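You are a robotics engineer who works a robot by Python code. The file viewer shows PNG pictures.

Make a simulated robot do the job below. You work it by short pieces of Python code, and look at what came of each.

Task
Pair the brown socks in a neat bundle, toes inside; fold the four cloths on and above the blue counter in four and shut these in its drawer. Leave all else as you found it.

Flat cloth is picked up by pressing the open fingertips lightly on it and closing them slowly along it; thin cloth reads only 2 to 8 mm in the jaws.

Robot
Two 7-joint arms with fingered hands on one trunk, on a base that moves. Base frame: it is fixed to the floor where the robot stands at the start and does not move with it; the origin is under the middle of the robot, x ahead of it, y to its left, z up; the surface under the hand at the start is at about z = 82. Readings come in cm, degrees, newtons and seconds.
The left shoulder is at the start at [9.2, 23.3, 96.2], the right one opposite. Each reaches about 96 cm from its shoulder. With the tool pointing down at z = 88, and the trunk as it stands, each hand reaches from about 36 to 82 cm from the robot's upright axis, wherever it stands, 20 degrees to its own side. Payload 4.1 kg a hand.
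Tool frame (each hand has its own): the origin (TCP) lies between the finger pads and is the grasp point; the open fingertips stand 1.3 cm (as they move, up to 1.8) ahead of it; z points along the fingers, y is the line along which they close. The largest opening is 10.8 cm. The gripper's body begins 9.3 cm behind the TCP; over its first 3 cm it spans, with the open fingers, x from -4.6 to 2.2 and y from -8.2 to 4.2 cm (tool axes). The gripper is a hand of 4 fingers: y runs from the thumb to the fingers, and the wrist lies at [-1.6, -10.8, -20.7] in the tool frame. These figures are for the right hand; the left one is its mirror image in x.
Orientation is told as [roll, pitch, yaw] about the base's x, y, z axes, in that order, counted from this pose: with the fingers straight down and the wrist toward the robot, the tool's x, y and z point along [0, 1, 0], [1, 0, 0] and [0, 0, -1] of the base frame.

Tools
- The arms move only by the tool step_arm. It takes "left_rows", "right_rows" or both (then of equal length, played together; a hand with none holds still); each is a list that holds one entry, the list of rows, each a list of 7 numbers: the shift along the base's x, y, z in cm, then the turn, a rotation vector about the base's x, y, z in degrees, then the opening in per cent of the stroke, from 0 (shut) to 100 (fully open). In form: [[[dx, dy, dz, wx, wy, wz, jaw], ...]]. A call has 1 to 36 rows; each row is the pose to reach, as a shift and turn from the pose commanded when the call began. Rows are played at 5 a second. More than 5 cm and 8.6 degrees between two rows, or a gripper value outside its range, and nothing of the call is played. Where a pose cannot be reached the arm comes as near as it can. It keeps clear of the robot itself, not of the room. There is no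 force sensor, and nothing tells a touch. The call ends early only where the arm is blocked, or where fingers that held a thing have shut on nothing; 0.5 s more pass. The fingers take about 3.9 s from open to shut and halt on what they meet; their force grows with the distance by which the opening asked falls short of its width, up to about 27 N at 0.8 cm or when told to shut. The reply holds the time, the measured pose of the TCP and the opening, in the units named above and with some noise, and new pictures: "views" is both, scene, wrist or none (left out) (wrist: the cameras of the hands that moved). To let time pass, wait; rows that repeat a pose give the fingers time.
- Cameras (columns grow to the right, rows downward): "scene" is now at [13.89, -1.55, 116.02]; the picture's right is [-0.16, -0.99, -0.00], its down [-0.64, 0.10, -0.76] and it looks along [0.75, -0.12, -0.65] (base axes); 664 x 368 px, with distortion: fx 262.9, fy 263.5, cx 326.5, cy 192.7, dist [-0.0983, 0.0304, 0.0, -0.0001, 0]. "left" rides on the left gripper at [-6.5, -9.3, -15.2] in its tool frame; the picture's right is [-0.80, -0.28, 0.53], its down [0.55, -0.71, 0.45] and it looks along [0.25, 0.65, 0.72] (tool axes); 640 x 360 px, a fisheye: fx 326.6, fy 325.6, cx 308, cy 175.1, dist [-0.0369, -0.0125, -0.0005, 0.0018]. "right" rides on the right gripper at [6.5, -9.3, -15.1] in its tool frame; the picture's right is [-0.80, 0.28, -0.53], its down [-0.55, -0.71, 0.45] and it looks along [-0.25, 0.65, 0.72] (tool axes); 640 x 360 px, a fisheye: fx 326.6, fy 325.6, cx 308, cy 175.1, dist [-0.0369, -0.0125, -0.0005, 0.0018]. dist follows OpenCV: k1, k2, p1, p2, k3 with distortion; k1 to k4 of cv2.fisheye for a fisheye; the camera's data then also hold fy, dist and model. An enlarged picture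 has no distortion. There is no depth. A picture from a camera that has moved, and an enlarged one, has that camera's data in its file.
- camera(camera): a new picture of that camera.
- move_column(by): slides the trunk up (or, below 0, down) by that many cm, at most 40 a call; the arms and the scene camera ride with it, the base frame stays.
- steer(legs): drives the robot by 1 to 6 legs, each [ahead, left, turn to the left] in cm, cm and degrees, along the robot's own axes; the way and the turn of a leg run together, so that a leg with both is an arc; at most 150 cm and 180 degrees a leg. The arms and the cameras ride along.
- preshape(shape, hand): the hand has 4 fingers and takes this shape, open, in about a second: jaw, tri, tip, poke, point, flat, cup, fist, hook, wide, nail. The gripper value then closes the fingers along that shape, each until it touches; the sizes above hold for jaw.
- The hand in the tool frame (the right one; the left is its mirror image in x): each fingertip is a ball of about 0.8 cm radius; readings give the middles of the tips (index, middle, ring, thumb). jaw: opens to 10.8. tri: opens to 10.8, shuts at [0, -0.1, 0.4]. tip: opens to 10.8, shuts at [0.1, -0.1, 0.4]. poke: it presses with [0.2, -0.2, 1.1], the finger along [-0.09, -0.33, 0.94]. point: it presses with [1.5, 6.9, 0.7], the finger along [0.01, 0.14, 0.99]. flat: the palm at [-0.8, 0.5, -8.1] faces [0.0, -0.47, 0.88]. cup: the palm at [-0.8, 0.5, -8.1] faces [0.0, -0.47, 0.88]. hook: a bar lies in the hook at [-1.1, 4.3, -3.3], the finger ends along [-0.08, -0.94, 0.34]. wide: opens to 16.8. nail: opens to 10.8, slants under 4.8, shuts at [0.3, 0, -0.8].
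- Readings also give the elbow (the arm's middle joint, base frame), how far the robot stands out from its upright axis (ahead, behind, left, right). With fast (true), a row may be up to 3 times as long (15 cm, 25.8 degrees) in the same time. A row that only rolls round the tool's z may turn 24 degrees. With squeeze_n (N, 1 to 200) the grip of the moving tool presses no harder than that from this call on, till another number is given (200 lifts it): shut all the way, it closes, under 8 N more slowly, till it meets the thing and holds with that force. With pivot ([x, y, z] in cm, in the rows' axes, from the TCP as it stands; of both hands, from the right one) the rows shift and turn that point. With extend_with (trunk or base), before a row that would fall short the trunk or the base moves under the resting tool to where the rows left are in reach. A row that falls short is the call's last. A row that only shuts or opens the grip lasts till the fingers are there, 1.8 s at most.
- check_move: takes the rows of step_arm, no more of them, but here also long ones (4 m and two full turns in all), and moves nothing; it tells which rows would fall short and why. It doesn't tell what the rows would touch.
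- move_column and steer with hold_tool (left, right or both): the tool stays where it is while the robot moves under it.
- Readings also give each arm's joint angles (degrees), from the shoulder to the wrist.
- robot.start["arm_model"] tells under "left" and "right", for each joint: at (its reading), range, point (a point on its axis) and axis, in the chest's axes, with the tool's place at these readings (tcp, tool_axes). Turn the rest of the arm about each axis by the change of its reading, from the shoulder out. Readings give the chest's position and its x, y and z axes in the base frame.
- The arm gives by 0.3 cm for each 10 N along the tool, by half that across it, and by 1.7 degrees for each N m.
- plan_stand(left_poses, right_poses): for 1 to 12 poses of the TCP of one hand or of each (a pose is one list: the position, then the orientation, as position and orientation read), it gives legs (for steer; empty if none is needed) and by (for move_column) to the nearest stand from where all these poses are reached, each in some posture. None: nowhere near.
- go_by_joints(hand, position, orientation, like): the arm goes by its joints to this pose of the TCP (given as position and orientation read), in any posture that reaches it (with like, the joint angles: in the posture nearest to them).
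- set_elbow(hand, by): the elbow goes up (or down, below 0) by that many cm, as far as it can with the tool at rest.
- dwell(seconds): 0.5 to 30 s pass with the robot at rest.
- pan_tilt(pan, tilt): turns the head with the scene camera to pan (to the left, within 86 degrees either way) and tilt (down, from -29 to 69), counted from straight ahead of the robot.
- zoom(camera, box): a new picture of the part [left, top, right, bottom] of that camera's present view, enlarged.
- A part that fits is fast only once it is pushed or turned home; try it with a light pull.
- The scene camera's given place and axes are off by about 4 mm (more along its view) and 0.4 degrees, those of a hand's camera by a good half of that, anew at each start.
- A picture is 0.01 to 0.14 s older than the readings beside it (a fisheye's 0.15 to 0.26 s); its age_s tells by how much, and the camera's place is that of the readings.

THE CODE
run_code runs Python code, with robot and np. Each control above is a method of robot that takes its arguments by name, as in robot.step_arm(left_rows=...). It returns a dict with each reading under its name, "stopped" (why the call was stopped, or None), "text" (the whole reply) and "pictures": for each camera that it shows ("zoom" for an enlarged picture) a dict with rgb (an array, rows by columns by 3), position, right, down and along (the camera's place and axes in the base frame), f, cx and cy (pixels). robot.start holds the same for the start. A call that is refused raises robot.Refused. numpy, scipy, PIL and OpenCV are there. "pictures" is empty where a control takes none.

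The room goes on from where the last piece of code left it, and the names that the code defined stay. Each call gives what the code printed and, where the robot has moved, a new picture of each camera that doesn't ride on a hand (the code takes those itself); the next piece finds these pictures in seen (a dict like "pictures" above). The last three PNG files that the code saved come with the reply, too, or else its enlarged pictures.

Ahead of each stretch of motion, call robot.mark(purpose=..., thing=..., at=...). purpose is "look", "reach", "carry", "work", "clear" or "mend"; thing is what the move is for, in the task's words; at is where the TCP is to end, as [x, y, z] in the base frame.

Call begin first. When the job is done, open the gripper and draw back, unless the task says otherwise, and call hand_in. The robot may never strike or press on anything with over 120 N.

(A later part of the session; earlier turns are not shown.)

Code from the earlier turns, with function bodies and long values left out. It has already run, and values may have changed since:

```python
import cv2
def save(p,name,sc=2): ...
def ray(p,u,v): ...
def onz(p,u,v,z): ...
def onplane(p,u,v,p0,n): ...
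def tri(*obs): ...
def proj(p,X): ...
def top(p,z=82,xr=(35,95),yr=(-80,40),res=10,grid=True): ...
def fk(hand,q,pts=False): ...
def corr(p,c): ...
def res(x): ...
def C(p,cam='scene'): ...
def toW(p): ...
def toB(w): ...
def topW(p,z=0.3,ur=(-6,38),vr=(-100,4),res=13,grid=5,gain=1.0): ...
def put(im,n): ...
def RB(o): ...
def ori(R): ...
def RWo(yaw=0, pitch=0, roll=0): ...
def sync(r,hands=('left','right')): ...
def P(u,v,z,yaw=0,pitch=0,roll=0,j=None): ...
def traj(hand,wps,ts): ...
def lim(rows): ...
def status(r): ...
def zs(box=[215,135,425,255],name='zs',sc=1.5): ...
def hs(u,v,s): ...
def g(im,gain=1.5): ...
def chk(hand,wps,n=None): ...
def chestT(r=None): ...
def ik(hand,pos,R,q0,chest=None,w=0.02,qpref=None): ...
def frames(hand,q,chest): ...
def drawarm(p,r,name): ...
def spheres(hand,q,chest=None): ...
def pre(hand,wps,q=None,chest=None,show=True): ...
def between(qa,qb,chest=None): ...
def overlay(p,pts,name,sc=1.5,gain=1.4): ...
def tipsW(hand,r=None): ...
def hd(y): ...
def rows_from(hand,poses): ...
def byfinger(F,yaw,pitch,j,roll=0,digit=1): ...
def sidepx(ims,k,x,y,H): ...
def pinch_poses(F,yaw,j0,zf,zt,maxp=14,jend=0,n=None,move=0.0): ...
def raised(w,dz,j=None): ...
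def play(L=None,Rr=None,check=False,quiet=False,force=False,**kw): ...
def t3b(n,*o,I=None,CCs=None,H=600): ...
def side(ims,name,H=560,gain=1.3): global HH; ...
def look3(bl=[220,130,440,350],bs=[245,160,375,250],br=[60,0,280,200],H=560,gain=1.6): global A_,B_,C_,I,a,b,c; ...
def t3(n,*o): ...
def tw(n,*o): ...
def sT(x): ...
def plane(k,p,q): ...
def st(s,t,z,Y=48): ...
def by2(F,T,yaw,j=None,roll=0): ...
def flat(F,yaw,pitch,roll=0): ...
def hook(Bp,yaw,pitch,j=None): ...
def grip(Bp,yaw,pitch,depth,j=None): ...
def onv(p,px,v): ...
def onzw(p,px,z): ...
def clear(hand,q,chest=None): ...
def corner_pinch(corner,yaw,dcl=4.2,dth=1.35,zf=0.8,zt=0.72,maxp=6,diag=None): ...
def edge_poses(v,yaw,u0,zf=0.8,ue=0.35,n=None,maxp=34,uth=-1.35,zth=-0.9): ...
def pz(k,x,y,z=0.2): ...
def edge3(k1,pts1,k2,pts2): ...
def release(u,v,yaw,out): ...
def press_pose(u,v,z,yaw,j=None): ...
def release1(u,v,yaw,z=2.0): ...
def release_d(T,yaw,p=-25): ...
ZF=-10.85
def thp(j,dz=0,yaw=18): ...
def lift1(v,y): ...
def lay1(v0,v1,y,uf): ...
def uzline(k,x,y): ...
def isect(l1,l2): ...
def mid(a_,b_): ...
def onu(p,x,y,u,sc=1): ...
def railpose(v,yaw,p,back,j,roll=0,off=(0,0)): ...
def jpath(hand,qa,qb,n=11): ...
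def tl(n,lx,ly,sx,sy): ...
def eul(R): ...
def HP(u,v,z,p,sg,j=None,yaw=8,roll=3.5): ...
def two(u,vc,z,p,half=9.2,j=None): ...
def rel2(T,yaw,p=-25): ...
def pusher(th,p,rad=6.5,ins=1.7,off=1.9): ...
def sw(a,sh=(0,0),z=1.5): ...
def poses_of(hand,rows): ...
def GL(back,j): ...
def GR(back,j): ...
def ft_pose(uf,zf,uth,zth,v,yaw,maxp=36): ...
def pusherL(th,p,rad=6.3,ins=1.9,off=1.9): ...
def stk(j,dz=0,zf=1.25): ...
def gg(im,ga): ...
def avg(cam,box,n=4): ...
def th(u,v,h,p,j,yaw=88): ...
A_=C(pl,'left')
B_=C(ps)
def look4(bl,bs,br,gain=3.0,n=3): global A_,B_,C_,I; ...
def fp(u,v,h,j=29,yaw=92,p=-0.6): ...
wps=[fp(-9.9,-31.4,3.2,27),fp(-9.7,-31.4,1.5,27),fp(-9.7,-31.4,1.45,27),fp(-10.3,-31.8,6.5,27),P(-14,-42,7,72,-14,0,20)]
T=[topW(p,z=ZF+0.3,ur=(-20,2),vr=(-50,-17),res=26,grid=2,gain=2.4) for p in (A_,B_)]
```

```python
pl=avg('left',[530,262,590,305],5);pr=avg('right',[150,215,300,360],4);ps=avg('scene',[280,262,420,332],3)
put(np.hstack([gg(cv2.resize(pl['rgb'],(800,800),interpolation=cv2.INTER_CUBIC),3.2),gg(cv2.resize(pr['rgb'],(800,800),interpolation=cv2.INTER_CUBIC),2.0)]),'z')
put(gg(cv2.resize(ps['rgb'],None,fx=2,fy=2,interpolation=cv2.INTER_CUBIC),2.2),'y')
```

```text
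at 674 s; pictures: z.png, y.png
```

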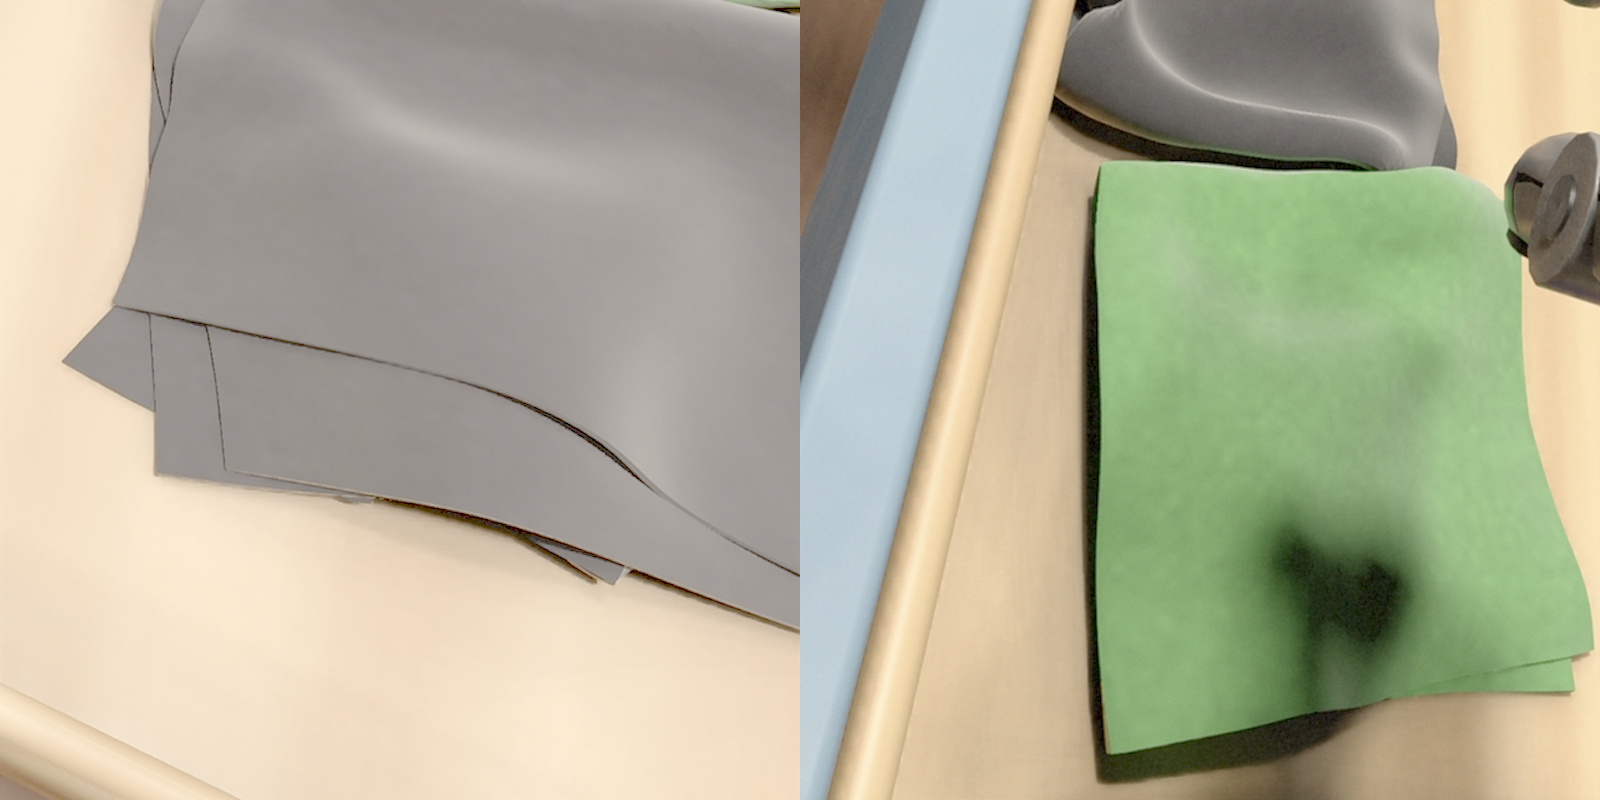

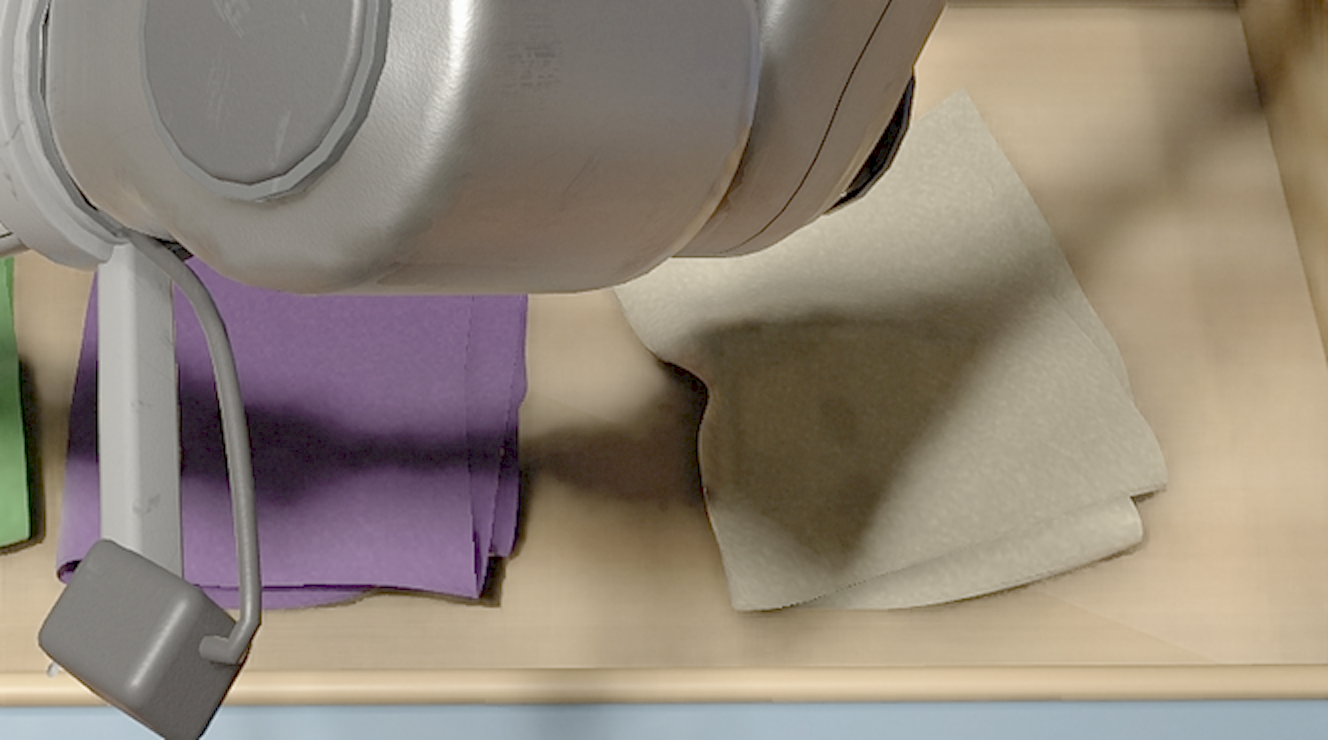

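```python
for v,yaw,p in [(-60,15,-25),(-60,30,-25),(-64,15,-25),(-64,25,-30),(-70,10,-30),(-49,30,-25),(-49,40,-30),(-52,20,-20)]:
    u0=-25 if v<-56 else -29
    wps=[P(-22,(v-42)/2-3,5,(72+yaw)/2,-18,0,10),P(u0-1.5,v,0,yaw,p,0,0),P(u0,v,-7,yaw,p,0,0),P(-12,v,-7,yaw*0.7,-38,0,0),P(-2,v,-7,yaw*0.5,-48,0,0)]
    Q=pre('right',wps,show=False)
    print(v,yaw,p,[np.round(q).astype(int).tolist() for q in Q[1:]],chk('right',wps)[:3])
```

```text
-60 15 -25 [[-6, 31, -96, 134, -68, -84, 71], [-3, 33, -93, 123, -66, -78, 84], [7, 31, -85, 112, -68, -74, 95], [14, 29, -79, 100, -71, -71, 105]] ['right hand would fall short: row 1, 2, 3, 4 (row 1: joint 3, 4 at its end (1 is at the shoulder); short by 4.9 cm and 9.0 degrees; another posture of the arm reaches the last pose; with extend_with the robot looks for a place from which the rows are in reach)']
-60 30 -25 [[44, 23, -140, 139, -51, -115, 104], [44, 25, -140, 127, -48, -106, 114], [52, 27, -134, 116, -46, -105, 126], [56, 26, -130, 104, -43, -103, 134]] ['right hand would fall short: row 1, 2, 3 (row 1: joint 4 at its end (1 is at the shoulder); short by 4.1 cm and 6.0 degrees; another posture of the arm reaches the last pose; with extend_with the robot looks for a place from which the rows are in reach)']
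-64 15 -25 [[26, 30, -127, 138, -60, -115, 95], [28, 33, -127, 127, -55, -107, 107], [37, 35, -119, 117, -53, -102, 116], [42, 34, -115, 104, -52, -98, 124]] ['right hand would fall short: row 1, 2, 3, 4 (row 1: joint 4 at its end (1 is at the shoulder); short by 6.5 cm and 11.0 degrees; another posture of the arm reaches the last pose; with extend_with the robot looks for a place from which the rows are in reach)']
-64 25 -30 [[38, 29, -141, 136, -62, -115, 103], [39, 30, -140, 125, -57, -108, 115], [49, 33, -133, 118, -49, -104, 126], [53, 31, -129, 105, -47, -103, 134]] ['right hand would fall short: row 1, 2, 3, 4 (row 1: joint 4 at its end (1 is at the shoulder); short by 5.7 cm and 8.0 degrees; another posture of the arm reaches the last pose; with extend_with the robot looks for a place from which the rows are in reach)']
-70 10 -30 [[25, 39, -131, 136, -70, -115, 102], [26, 40, -130, 125, -63, -109, 114], [37, 42, -122, 119, -55, -103, 121], [42, 40, -117, 106, -54, -99, 129]] ['right hand would fall short: row 1, 2, 3, 4 (row 1: joint 4 at its end (1 is at the shoulder); short by 8.7 cm and 15.0 degrees; another posture of the arm reaches the last pose; with extend_with the robot looks for a place from which the rows are in reach)']
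-49 30 -25 [[31, 7, -127, 129, -46, -115, 89], [32, 11, -128, 119, -45, -106, 100], [43, 16, -119, 108, -44, -98, 112], [47, 16, -115, 94, -45, -96, 121]] ["right hand would fall short: row 1, 2, 3, 4 (row 1: the arm would meet the robot's body; short by 2.8 cm and 6.0 degrees; another posture of the arm reaches the last pose; with extend_with the robot looks for a place from which the rows are in reach)"]
-49 40 -30 [[46, 5, -138, 130, -44, -115, 101], [46, 7, -140, 119, -43, -106, 111], [57, 14, -132, 110, -37, -101, 125], [59, 13, -129, 97, -36, -100, 133]] ["right hand would fall short: row 1, 2, 3, 4 (row 1: the arm would meet the robot's body; short by 1.9 cm and 3.0 degrees; another posture of the arm reaches the last pose; with extend_with the robot looks for a place from which the rows are in reach)"]
-52 20 -20 [[11, 14, -113, 129, -56, -108, 75], [13, 18, -112, 120, -53, -99, 86], [24, 21, -102, 107, -57, -89, 99], [30, 20, -97, 94, -59, -85, 109]] ["right hand would fall short: row 1, 2, 3, 4 (row 1: the arm would meet the robot's body; short by 3.6 cm and 9.0 degrees; another posture of the arm reaches the last pose; with extend_with the robot looks for a place from which the rows are in reach)"]
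at 674 s; pictures: scene
```

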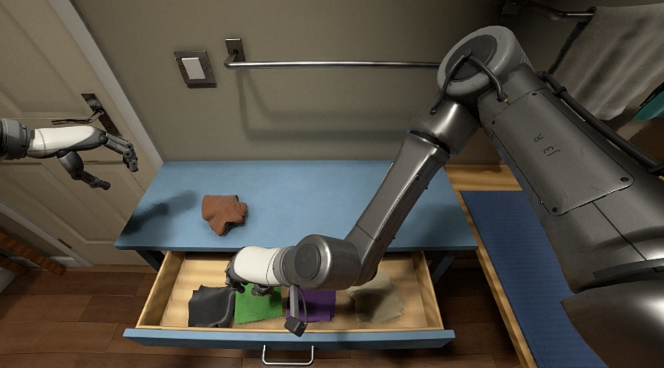

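```python
print(toW(np.array([0,0,82.])))
def pose6(w): return [round(float(x),2) for x in list(w[0])+list(eul(w[1]))]
for v,yaw,p in [(-58,10,-35),(-49,15,-35),(-60,20,-25),(-49,25,-25),(-72,10,-30)]:
    u0=-25 if v<-56 else -29
    wps=[P(u0-1,v,1,yaw,p,0,0),P(u0,v,-7,yaw,p,0,0),P(-12,v,-7,yaw*0.7,-42,0,0),P(-2,v,-7,yaw*0.5,-48,0,0)]
    t=robot.plan_stand(right_poses=[pose6(w) for w in wps])
    print(v,yaw,p,t['text'][:200])
for v,yaw,p in [(-49,50,-20),(-49,55,-30),(-45,45,-25),(-40,40,-25),(-38,35,-30),(-56,50,-15)]:
    u0=-29 if -55<v<-43 else -25
    wps=[P(-22,(v-42)/2,4,(72+yaw)/2,-16,0,10),P(u0-1,v,-0.5,yaw,p,0,0),P(u0,v,-7,yaw,p,0,0),P(-12,v,-7,yaw*0.6,-38,0,0),P(-2,v,-7,yaw*0.3,-48,0,0)]
    print(v,yaw,p,chk('right',wps)[:1])
```

```text
[-43.24 -26.32   0.  ]
-58 10 -35 legs: []
by: 0.0
-49 15 -35 legs: [[-7.5, 0.0, 0.0]]
by: 0.0
-60 20 -25 legs: []
by: 10.0
-49 25 -25 legs: []
by: 10.0
-72 10 -30 legs: []
by: 0.0
-49 50 -20 ["right hand would fall short: row 2, 3, 4 (row 2: the arm would meet the robot's body; short by 8.0 cm and 10.0 degrees; another posture of the arm reaches the last pose; with extend_with the robot looks for a place from which the rows are in reach)"]
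-49 55 -30 ["right hand would fall short: row 2, 3, 4 (row 2: the arm would meet the robot's body; short by 7.7 cm and 13.0 degrees; another posture of the arm reaches the last pose; with extend_with the robot looks for a place from which the rows are in reach)"]
-45 45 -25 ["right hand would fall short: row 2, 3, 4 (row 2: the arm would meet the robot's body; short by 8.1 cm and 14.0 degrees; another posture of the arm reaches the last pose; with extend_with the robot looks for a place from which the rows are in reach)"]
-40 40 -25 ["right hand would fall short: row 2, 3, 4 (row 2: the arm would meet the robot's body; short by 5.5 cm and 16.0 degrees; another posture of the arm reaches the last pose; with extend_with the robot looks for a place from which the rows are in reach)"]
-38 35 -30 ["right hand would fall short: row 2, 3, 4 (row 2: the arm would meet the robot's body; short by 6.1 cm and 22.0 degrees; another posture of the arm reaches the last pose; with extend_with the robot looks for a place from which the rows are in reach)"]
-56 50 -15 ["right hand would fall short: row 2, 3 (row 2: the arm would meet the robot's body; short by 6.1 cm and 8.0 degrees; another posture of the arm reaches the last pose; with extend_with the robot looks for a place from which the rows are in reach)"]
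at 674 s; pictures: scene
```

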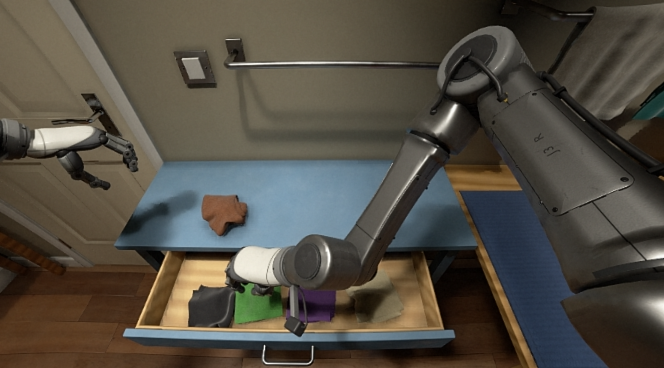

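```python
for D in (10,13,16):
  for v,yaw,p in [(-58.5,20,-35),(-58.5,10,-40),(-49,20,-35),(-49,10,-40)]:
    u0=-25 if v<-56 else -28.5
    wps=[P(u0-3+D,(v-42)/2,3,(72+yaw)/2,(p-14)/2,0,10),P(u0-2+D,v,-4,yaw+5,p+3,0,0),P(u0+D,v,-7,yaw,p,0,0),P(-12+D,v,-7,yaw*0.7,-44,0,0),P(-2+D,v,-7,yaw*0.5,-48,0,0)]
    Q=pre('right',wps,show=False)
    print(D,v,yaw,p,[np.round(q).astype(int).tolist() for q in Q[1:3]],chk('right',wps)[0][:130])
```

```text
10 -58.5 20 -35 [[60, 18, -144, 128, -36, -115, 129], [56, 18, -142, 120, -36, -115, 132]] every row is in reach
10 -58.5 10 -40 [[43, 22, -129, 122, -48, -115, 114], [41, 21, -127, 113, -47, -115, 118]] every row is in reach
10 -49 20 -35 [[51, 8, -132, 121, -34, -115, 116], [49, 7, -132, 112, -34, -115, 120]] right hand would fall short: row 1, 2, 3, 4 (row 1: the arm would meet the robot's body; short by 1.4 cm and 4.0 degrees; another 
10 -49 10 -40 [[35, 9, -122, 113, -47, -115, 104], [34, 8, -121, 104, -47, -115, 110]] right hand would fall short: row 1, 2, 3, 4 (row 1: the arm would meet the robot's body; short by 2.2 cm and 8.0 degrees; another 
13 -58.5 20 -35 [[68, 16, -147, 127, -30, -114, 138], [65, 14, -146, 120, -27, -115, 142]] every row is in reach
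13 -58.5 10 -40 [[50, 22, -131, 122, -42, -115, 120], [47, 21, -129, 113, -41, -115, 124]] every row is in reach
13 -49 20 -35 [[60, 6, -135, 121, -25, -115, 126], [57, 6, -135, 113, -26, -115, 129]] every row is in reach
13 -49 10 -40 [[41, 9, -122, 113, -42, -115, 109], [40, 8, -122, 104, -41, -115, 114]] every row is in reach
16 -58.5 20 -35 [[71, 19, -146, 126, -29, -109, 140], [68, 16, -145, 118, -26, -110, 144]] every row is in reach
16 -58.5 10 -40 [[57, 21, -135, 121, -34, -115, 128], [54, 19, -132, 113, -34, -115, 131]] every row is in reach
16 -49 20 -35 [[71, 3, -140, 122, -15, -114, 140], [68, 1, -140, 114, -14, -115, 143]] every row is in reach
16 -49 10 -40 [[48, 10, -124, 113, -35, -115, 115], [46, 8, -124, 105, -35, -115, 120]] every row is in reach
at 674 s; pictures: scene
```

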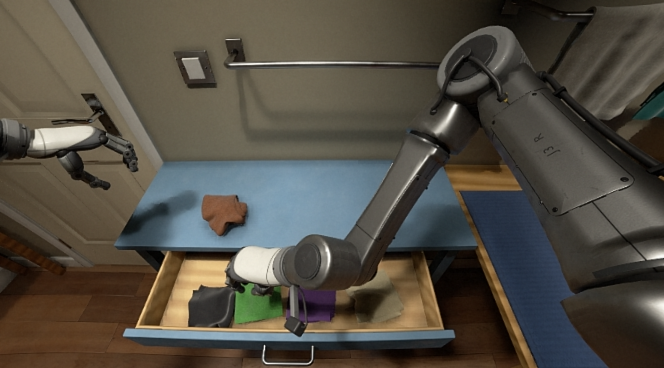

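```python
robot.mark(purpose='reach',thing='drawer',at=[float(x) for x in toB([-25,-59,-7])])
r=robot.steer(legs=[[-14,0,0]]);sync(r);last=r
print(r['stopped'],r['robot x, y, heading'],toW(np.array(r['chest position'])),toW(np.array(r['right_position'])),toW(np.array(r['left_position'])))
ps=C(avg('scene',[130,215,500,368],2))
put(gg(cv2.resize(ps['rgb'],None,fx=2,fy=2,interpolation=cv2.INTER_CUBIC),1.6),'y')
put(topW(ps,z=-2.5,ur=(-30,4),vr=(-90,-8),res=18,grid=5,gain=1.6),'t')
```

```text
None [-15.11, -33.76, 8.2] [-62.73 -57.16  38.19] [-28.2  -42.12   7.07] [-10.14 -12.97  22.06]
at 676 s; pictures: scene, y.png, t.png
```

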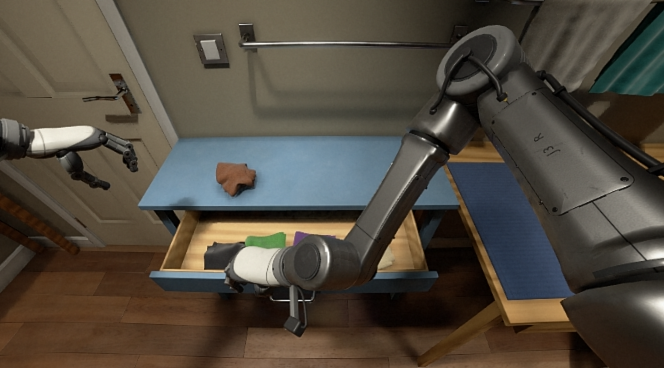

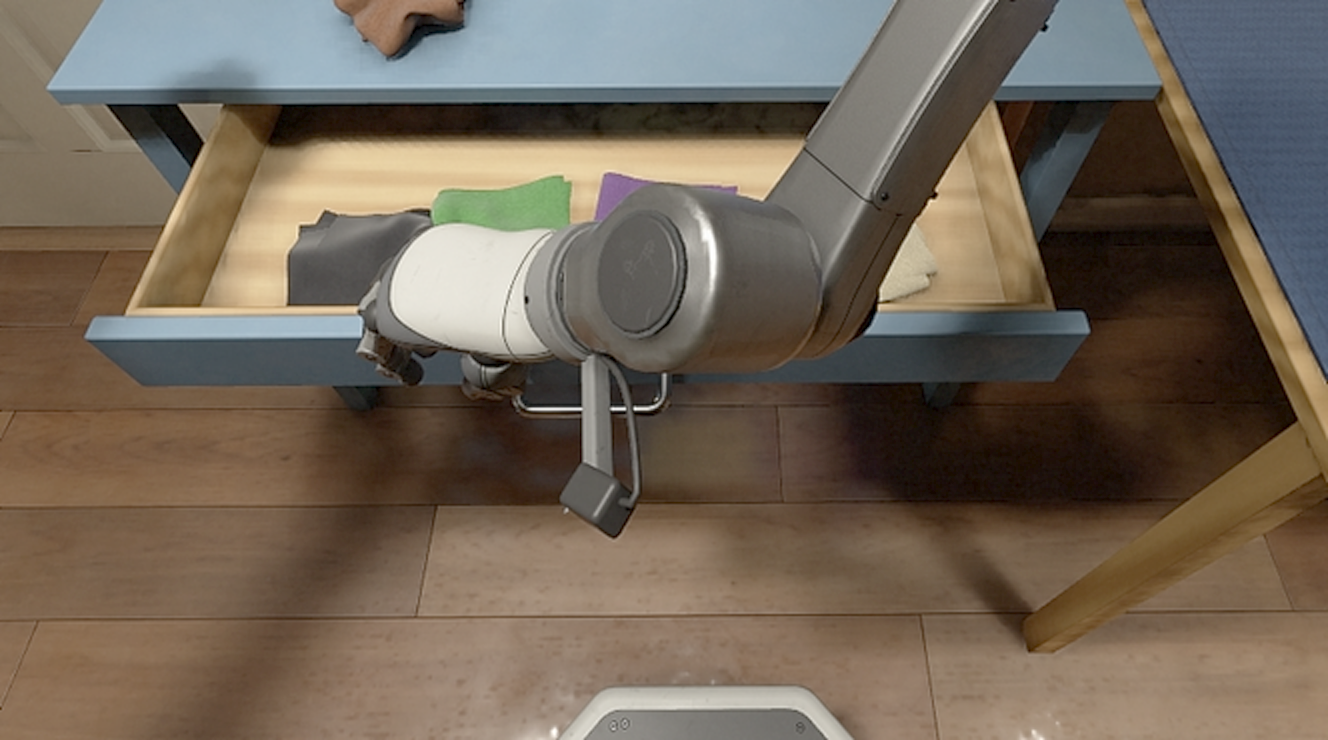

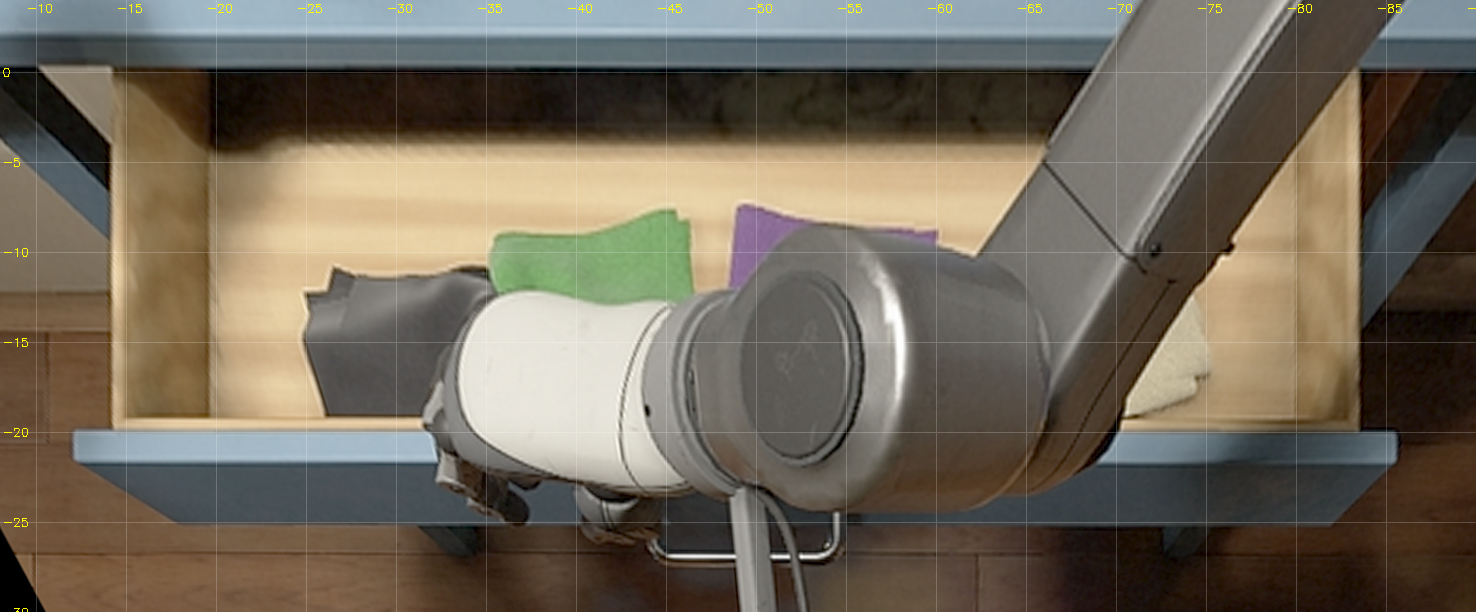

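```python
wps=[P(-28.5,-53,3,42,-26,0,5),P(-27,-59.5,-4.5,20,-35,0,0),P(-24.3,-59.8,-7,14,-38,0,0)]
wp2=[P(-22.5,-59.8,-7,13,-39,0,0),P(-12,-59.8,-7,10,-44,0,0),P(-2.8,-59.8,-7,6,-48,0,0)]
Q=pre('right',wps+wp2);print(chk('right',wps+wp2))
rows=traj('right',wps,[7,13,17])
r=play(Rr=rows)
look4([400,0,640,200],[250,240,400,320],[170,60,470,360],gain=2.0,n=1)
```

```text
r [  81   20 -140  137  -28  -94  130] 0.0 {}
r [  62   19 -143  124  -33 -115  134] 0.0 {'dfront': (2.7, 'tcp')}
r [  58   19 -139  116  -32 -115  136] 0.0 {'dfront': (0.3, 'tcp')}
r [  59   20 -139  115  -31 -114  137] 0.0 {'dfront': (-1.0, 'tcp')}
r [  65   22 -135  104  -27 -105  143] 0.0 {'dfront': (-1.8, 'palm'), 'dfloor': (2.8, 'thumb')}
r [  67   21 -133   92  -22  -97  147] 0.0 {'top': (4.0, 'knuckle'), 'dfront': (-3.4, 'flange'), 'dfloor': (2.4, 'thumb')}
['every row is in reach']
left W [ -9.94 -12.99  21.94] rpy [  0.1   -9.8  -40.01] w 4.71 err [ 0.2  -0.03 -0.12] elbowW [-52.3    2.62  51.2 ] q [105.3, 110.0, -114.7, 121.2, 120.3, -30.0, -27.6]
   tipsW [[-8.16, -15.65, 22.07], [-6.91, -14.32, 22.18], [-5.77, -12.91, 22.61], [-12.09, -10.76, 21.1]]
right W [-24.19 -59.81  -7.07] rpy [ -0.2  -37.8   14.09] w 0.0 err [ 0.11 -0.01 -0.07] elbowW [-33.68 -97.08  10.7 ] q [35.9, 31.6, -113.7, 113.9, -52.2, -95.2, 111.7]
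   tipsW [[-23.6, -58.76, -6.93], [-23.59, -60.61, -7.11], [-23.17, -62.35, -6.8], [-24.39, -59.63, -7.47]]
t 679.9 stopped None chest [-62.63 -57.26  38.21]
at 680 s; pictures: scene, a.png
```

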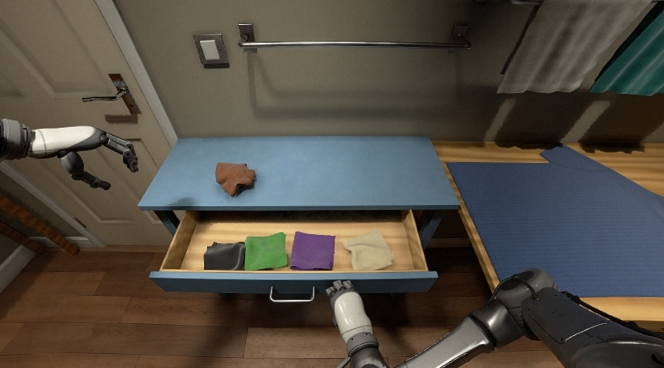

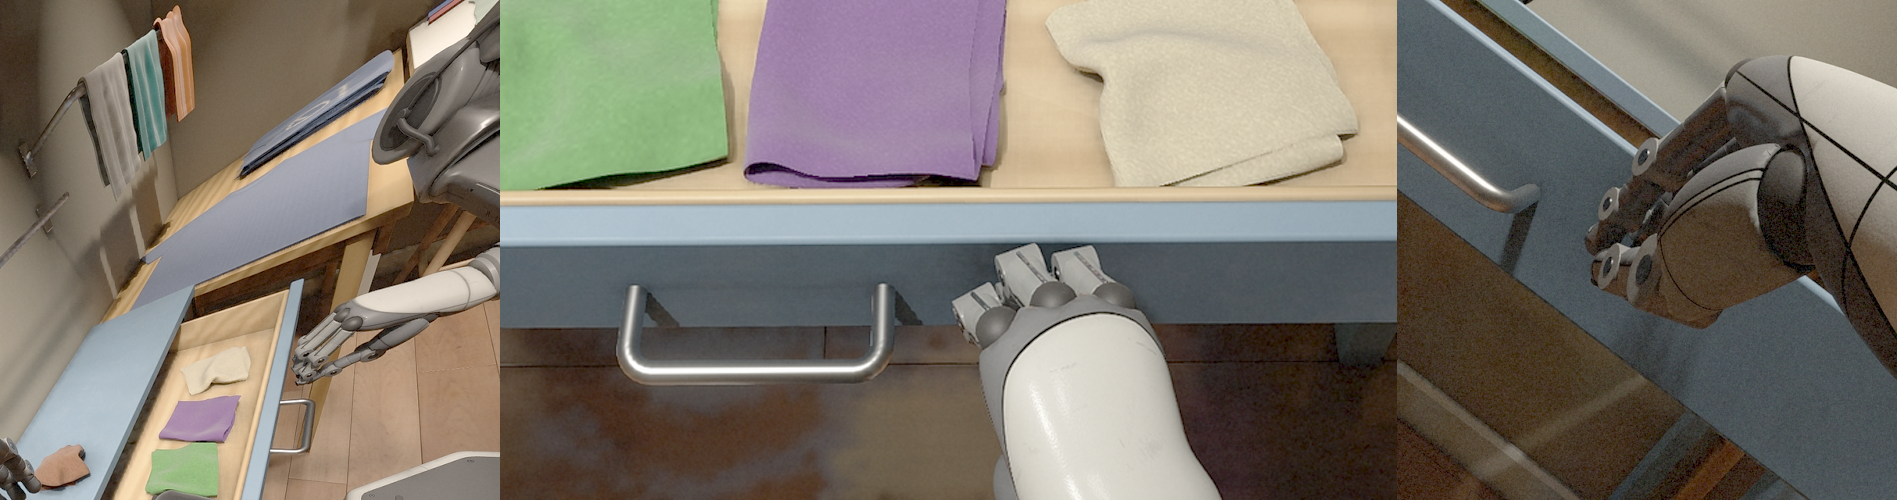

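```python
ps=C(avg('scene',[180,205,420,290],3))
put(topW(ps,z=ZF+0.6,ur=(-19,2),vr=(-84,-14),res=24,grid=5,gain=1.8),'t')
wp2=[P(-22.6,-59.8,-7,12,-39,0,0),P(-13,-59.8,-7,8,-43,0,0),P(-2.8,-59.8,-7,4,-47,0,0)]
Q=pre('right',wp2)
for q in Q: print([ (n,np.round(c,1)) for c,r_,n in spheres('right',q) if 'elb' in n][:1])
robot.mark(purpose='work',thing='drawer',at=[float(x) for x in wp2[-1][0]])
r=play(Rr=traj('right',wp2[:2],[4,13]))
```

```text
r [  37   31 -113  112  -51  -96  113] 0.0 {'dfront': (-1.0, 'tcp')}
r [  42   30 -108  103  -46  -91  119] 0.0 {'dfront': (-2.1, 'thumb'), 'dfloor': (2.9, 'thumb')}
r [  47   27 -104   89  -41  -84  125] 0.0 {'top': (4.0, 'knuckle'), 'dfront': (-3.1, 'flange'), 'dfloor': (2.5, 'thumb')}
[]
[]
[]
left W [ -9.95 -12.98  21.96] rpy [  0.1   -9.8  -40.01] w 4.71 err [ 0.19 -0.02 -0.1 ] elbowW [-52.3    2.62  51.3 ] q [105.3, 110.1, -114.7, 121.3, 120.2, -29.9, -27.6]
   tipsW [[-8.17, -15.64, 22.09], [-6.92, -14.31, 22.2], [-5.78, -12.9, 22.63], [-12.1, -10.75, 21.12]]
right W [-13.   -59.86  -7.01] rpy [  0.2  -43.     7.79] w 0.0 err [ 0.   -0.06 -0.01] elbowW [-30.52 -95.52  12.6 ] q [41.0, 30.4, -106.5, 102.8, -46.7, -90.3, 117.8]
   tipsW [[-12.4, -58.92, -6.91], [-12.72, -60.75, -7.17], [-12.28, -62.5, -6.72], [-13.22, -59.7, -7.49]]
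t 682.8 stopped None chest [-62.63 -57.24  38.25]
at 683 s; pictures: scene, t.png
```

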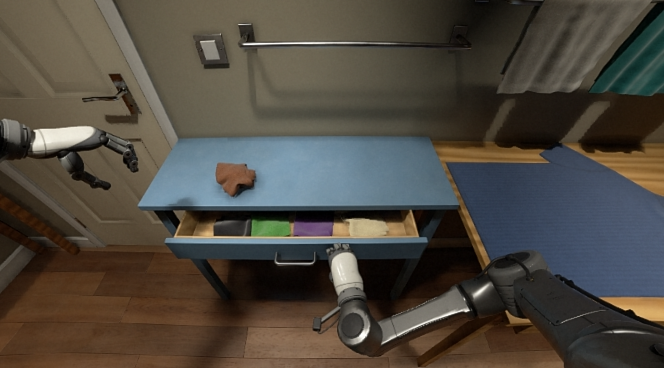

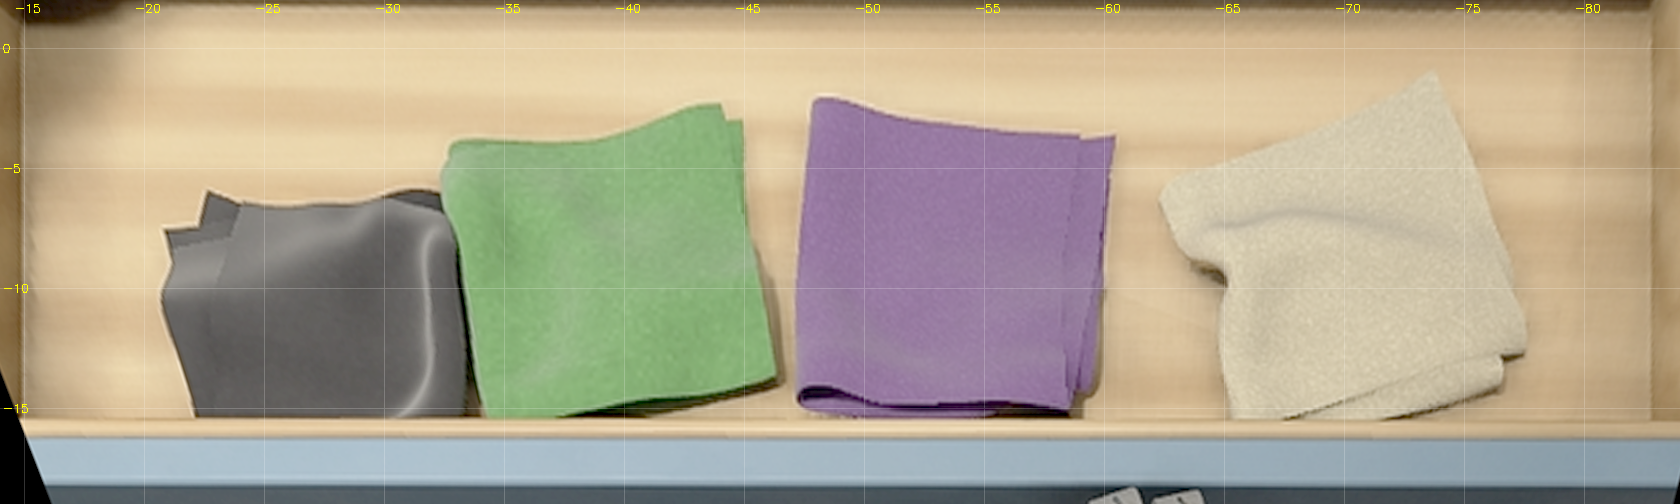

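```python
ps=C(avg('scene',[230,195,380,275],2))
t1=topW(ps,z=-2.5,ur=(-18,4),vr=(-66,-36),res=28,grid=2,gain=1.8)
r=play(Rr=traj('right',[P(-2.6,-59.8,-7,4,-47,0,0)],[12]))
ps=C(avg('scene',[230,180,380,260],2))
t2=topW(ps,z=-2.5,ur=(-18,4),vr=(-66,-36),res=28,grid=2,gain=2.2)
put(np.hstack([t1,t2]),'t')
look4([380,120,600,340],[270,190,370,250],[170,60,470,360],gain=2.4,n=2)
```

```text
left W [ -9.96 -12.99  21.96] rpy [  0.1   -9.8  -40.01] w 4.71 err [ 0.18 -0.03 -0.1 ] elbowW [-52.4    2.63  51.2 ] q [105.4, 110.2, -114.7, 121.4, 120.2, -30.1, -27.5]
   tipsW [[-8.18, -15.65, 22.09], [-6.93, -14.32, 22.2], [-5.79, -12.91, 22.63], [-12.11, -10.76, 21.12]]
right W [ -2.44 -59.84  -7.05] rpy [  0.2  -47.     4.09] w 0.0 err [ 0.16 -0.04 -0.05] elbowW [-27.62 -93.02  14.1 ] q [45.8, 27.6, -101.9, 88.8, -42.8, -83.1, 123.6]
   tipsW [[-1.8, -58.94, -6.9], [-2.01, -60.8, -7.02], [-1.91, -62.52, -6.73], [-2.62, -59.67, -7.54]]
t 685.7 stopped None chest [-62.58 -57.24  38.19]
at 686 s; pictures: scene, t.png, a.png
```

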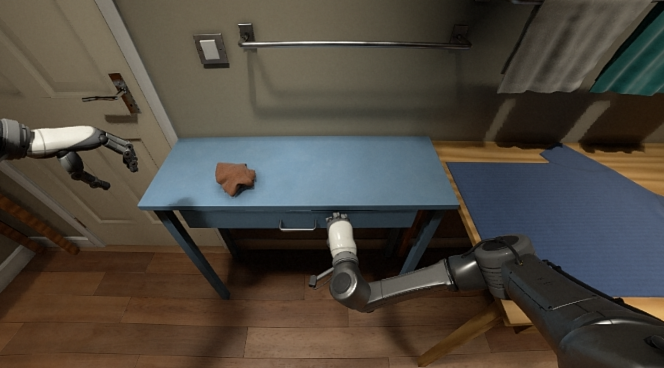

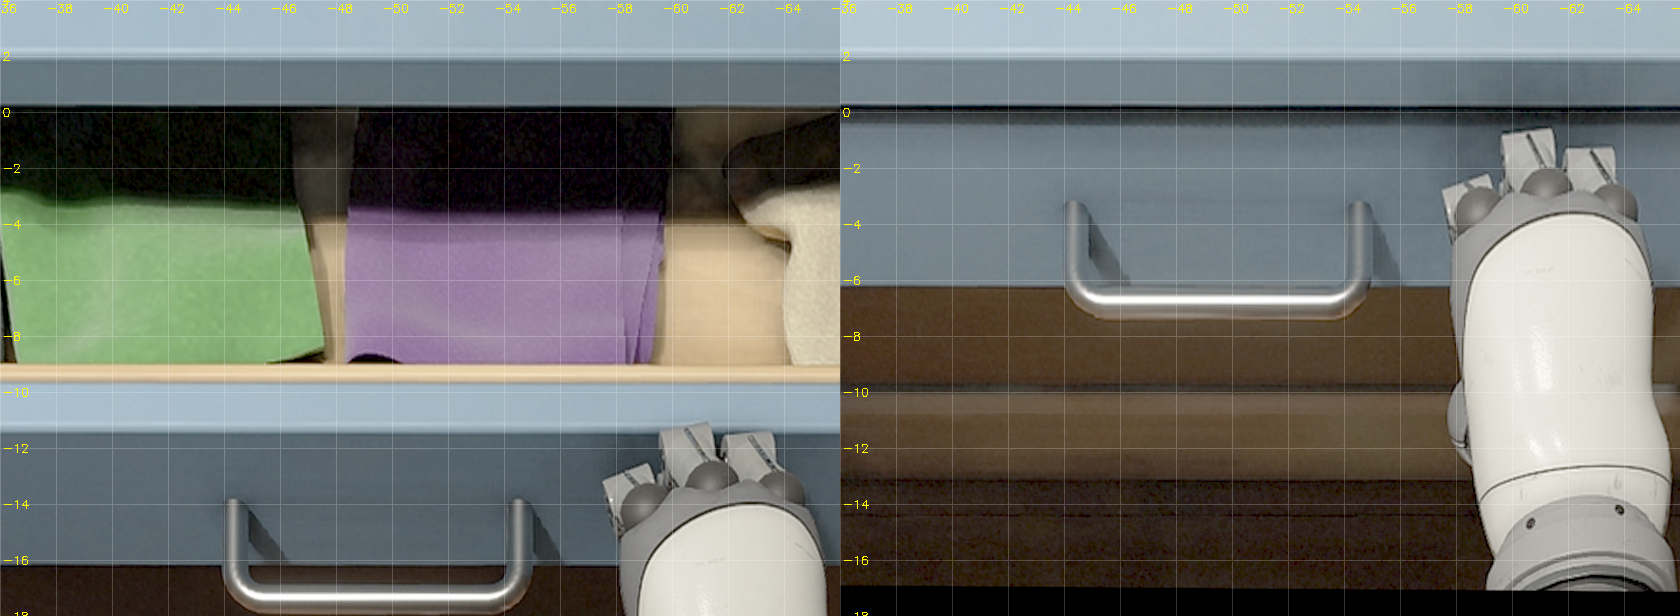

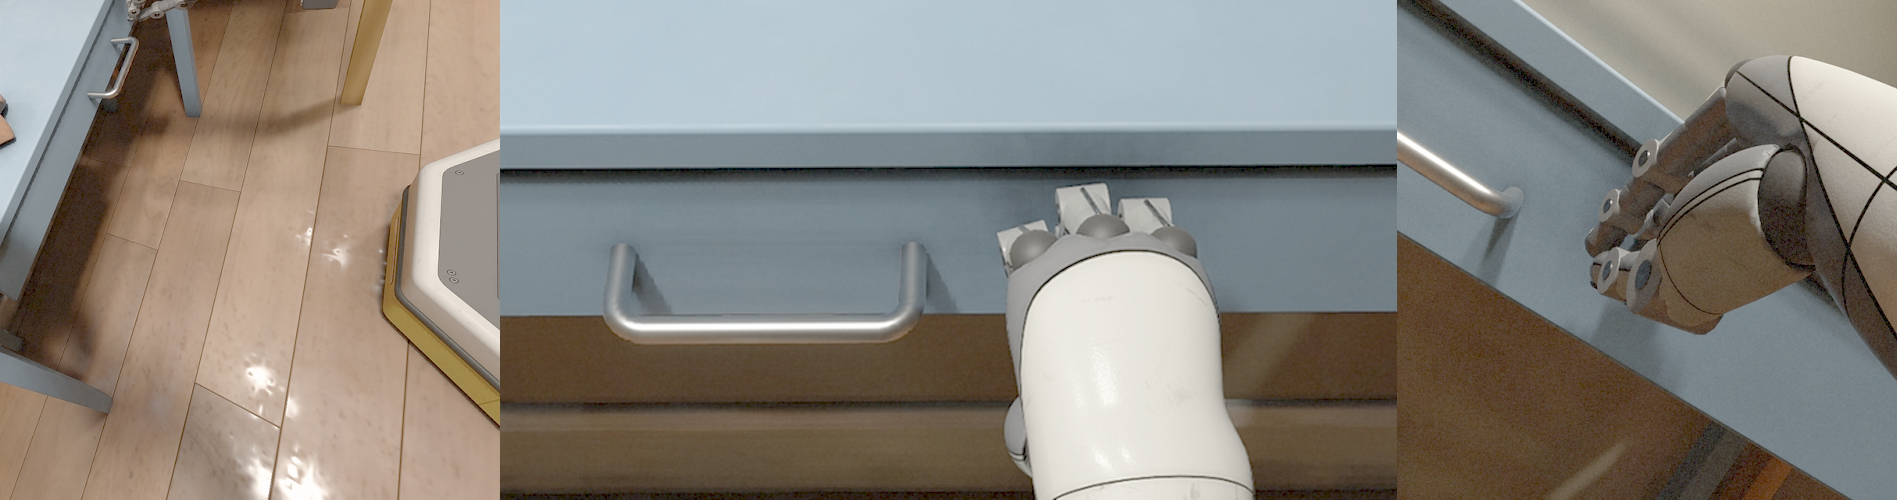

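```python
print(pz(1,770,327,-7.5))
t3('post root L',(1,623,250),(0,93,96))
t3('post root R',(1,915,250),(2,1510,203))
t3('post root R',(1,915,250),(0,115,42))
ps=C(avg('scene',[130,150,470,300],2))
put(gg(cv2.resize(ps['rgb'],None,fx=2,fy=2,interpolation=cv2.INTER_CUBIC),1.9),'y')
```

```text
[ -3.27 -49.14  -7.5 ]
post root L [ -0.14 -43.3   -7.58] [0.4, 0.4]
post root R [  0.63 -54.41  -8.07] [0.04, 0.04]
post root R [ -0.02 -54.35  -7.69] [0.3, 0.3]
at 686 s; pictures: y.png
```

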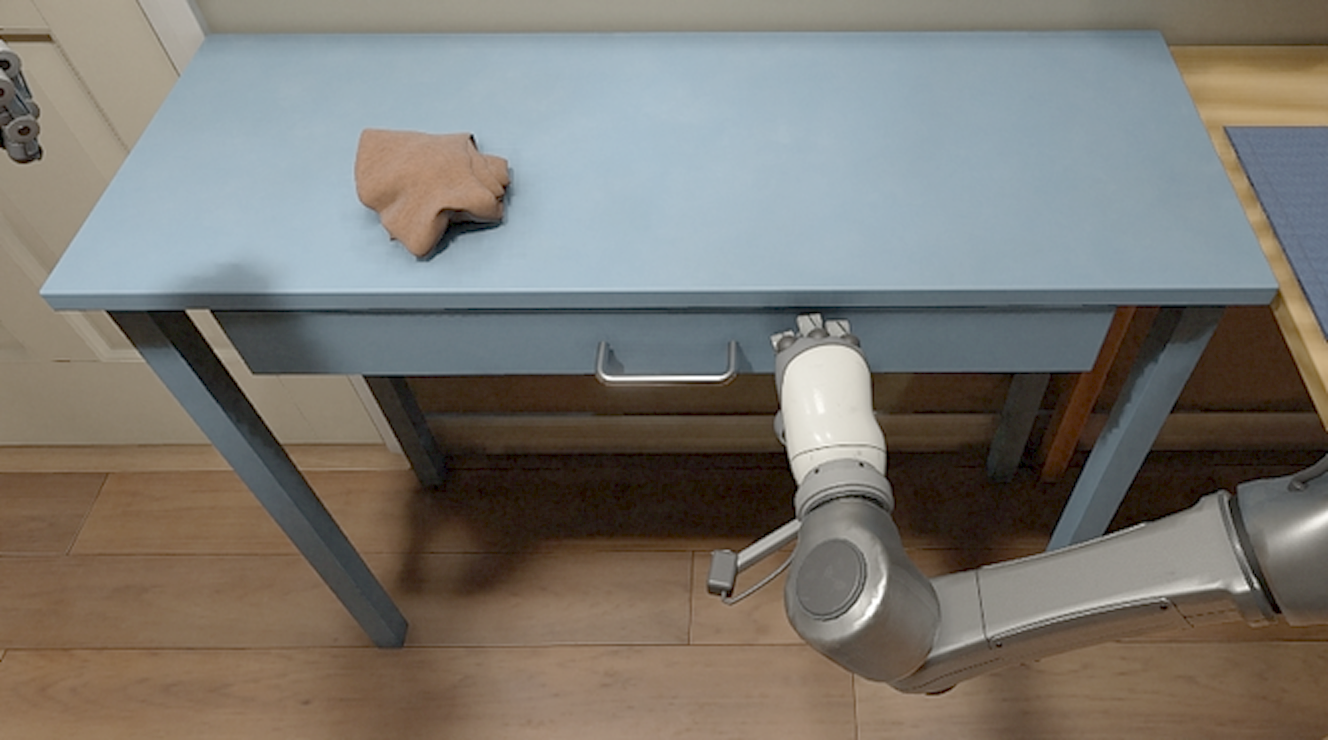

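```python
wr=[P(-8,-61,-6,6,-44,0,20),P(-19,-66,2,12,-32,0,85)]
wl=[P(-17,-14,19,-36,-14,0,85)]
pre('right',wr);pre('left',wl)
robot.mark(purpose='clear',thing='drawer',at=[float(x) for x in wr[-1][0]])
r=play(L=traj('left',wl,[16]),Rr=traj('right',wr,[5,16]))
s=robot.camera(camera='scene')['pictures']['scene']
s0=robot.start['pictures']['scene']
put(np.vstack([gg(cv2.resize(x['rgb'],None,fx=1.7,fy=1.7,interpolation=cv2.INTER_CUBIC),1.4) for x in (s0,s)]),'z')
look4([360,60,640,330],[205,152,265,205],[100,0,460,360],gain=1.8,n=2)
```

```text
r [  44   32 -104  100  -44  -87  120] 0.0 {'dfront': (-1.2, 'palm'), 'dfloor': (3.8, 'thumb')}
r [  43   46 -106  133  -40  -91  106] 0.0 {'dfront': (3.5, 'tcp')}
l [ 101  121 -118  135  106  -20  -19] 0.0 {}
left W [-16.9  -14.04  18.95] rpy [  0.2  -13.9  -36.01] w 9.16 err [ 0.1  -0.04 -0.05] elbowW [-60.     2.54  49.5 ] q [98.3, 121.5, -116.2, 135.0, 106.9, -20.0, -19.9]
   tipsW [[-13.06, -17.78, 19.85], [-12.08, -16.33, 19.81], [-10.99, -14.88, 20.18], [-20.64, -10.52, 17.35]]
right W [-18.86 -66.01   2.  ] rpy [ -0.2  -32.    12.09] w 8.63 err [ 0.14 -0.01  0.  ] elbowW [ -30.97 -104.05   18.9 ] q [44.2, 46.0, -107.3, 132.8, -39.4, -92.2, 106.1]
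   tipsW [[-14.69, -64.22, 4.29], [-14.38, -65.95, 4.33], [-14.08, -67.81, 4.71], [-22.73, -67.42, -0.87]]
t 689.4 stopped None chest [-62.68 -57.3   38.21]
at 689 s; pictures: scene, z.png, a.png
```

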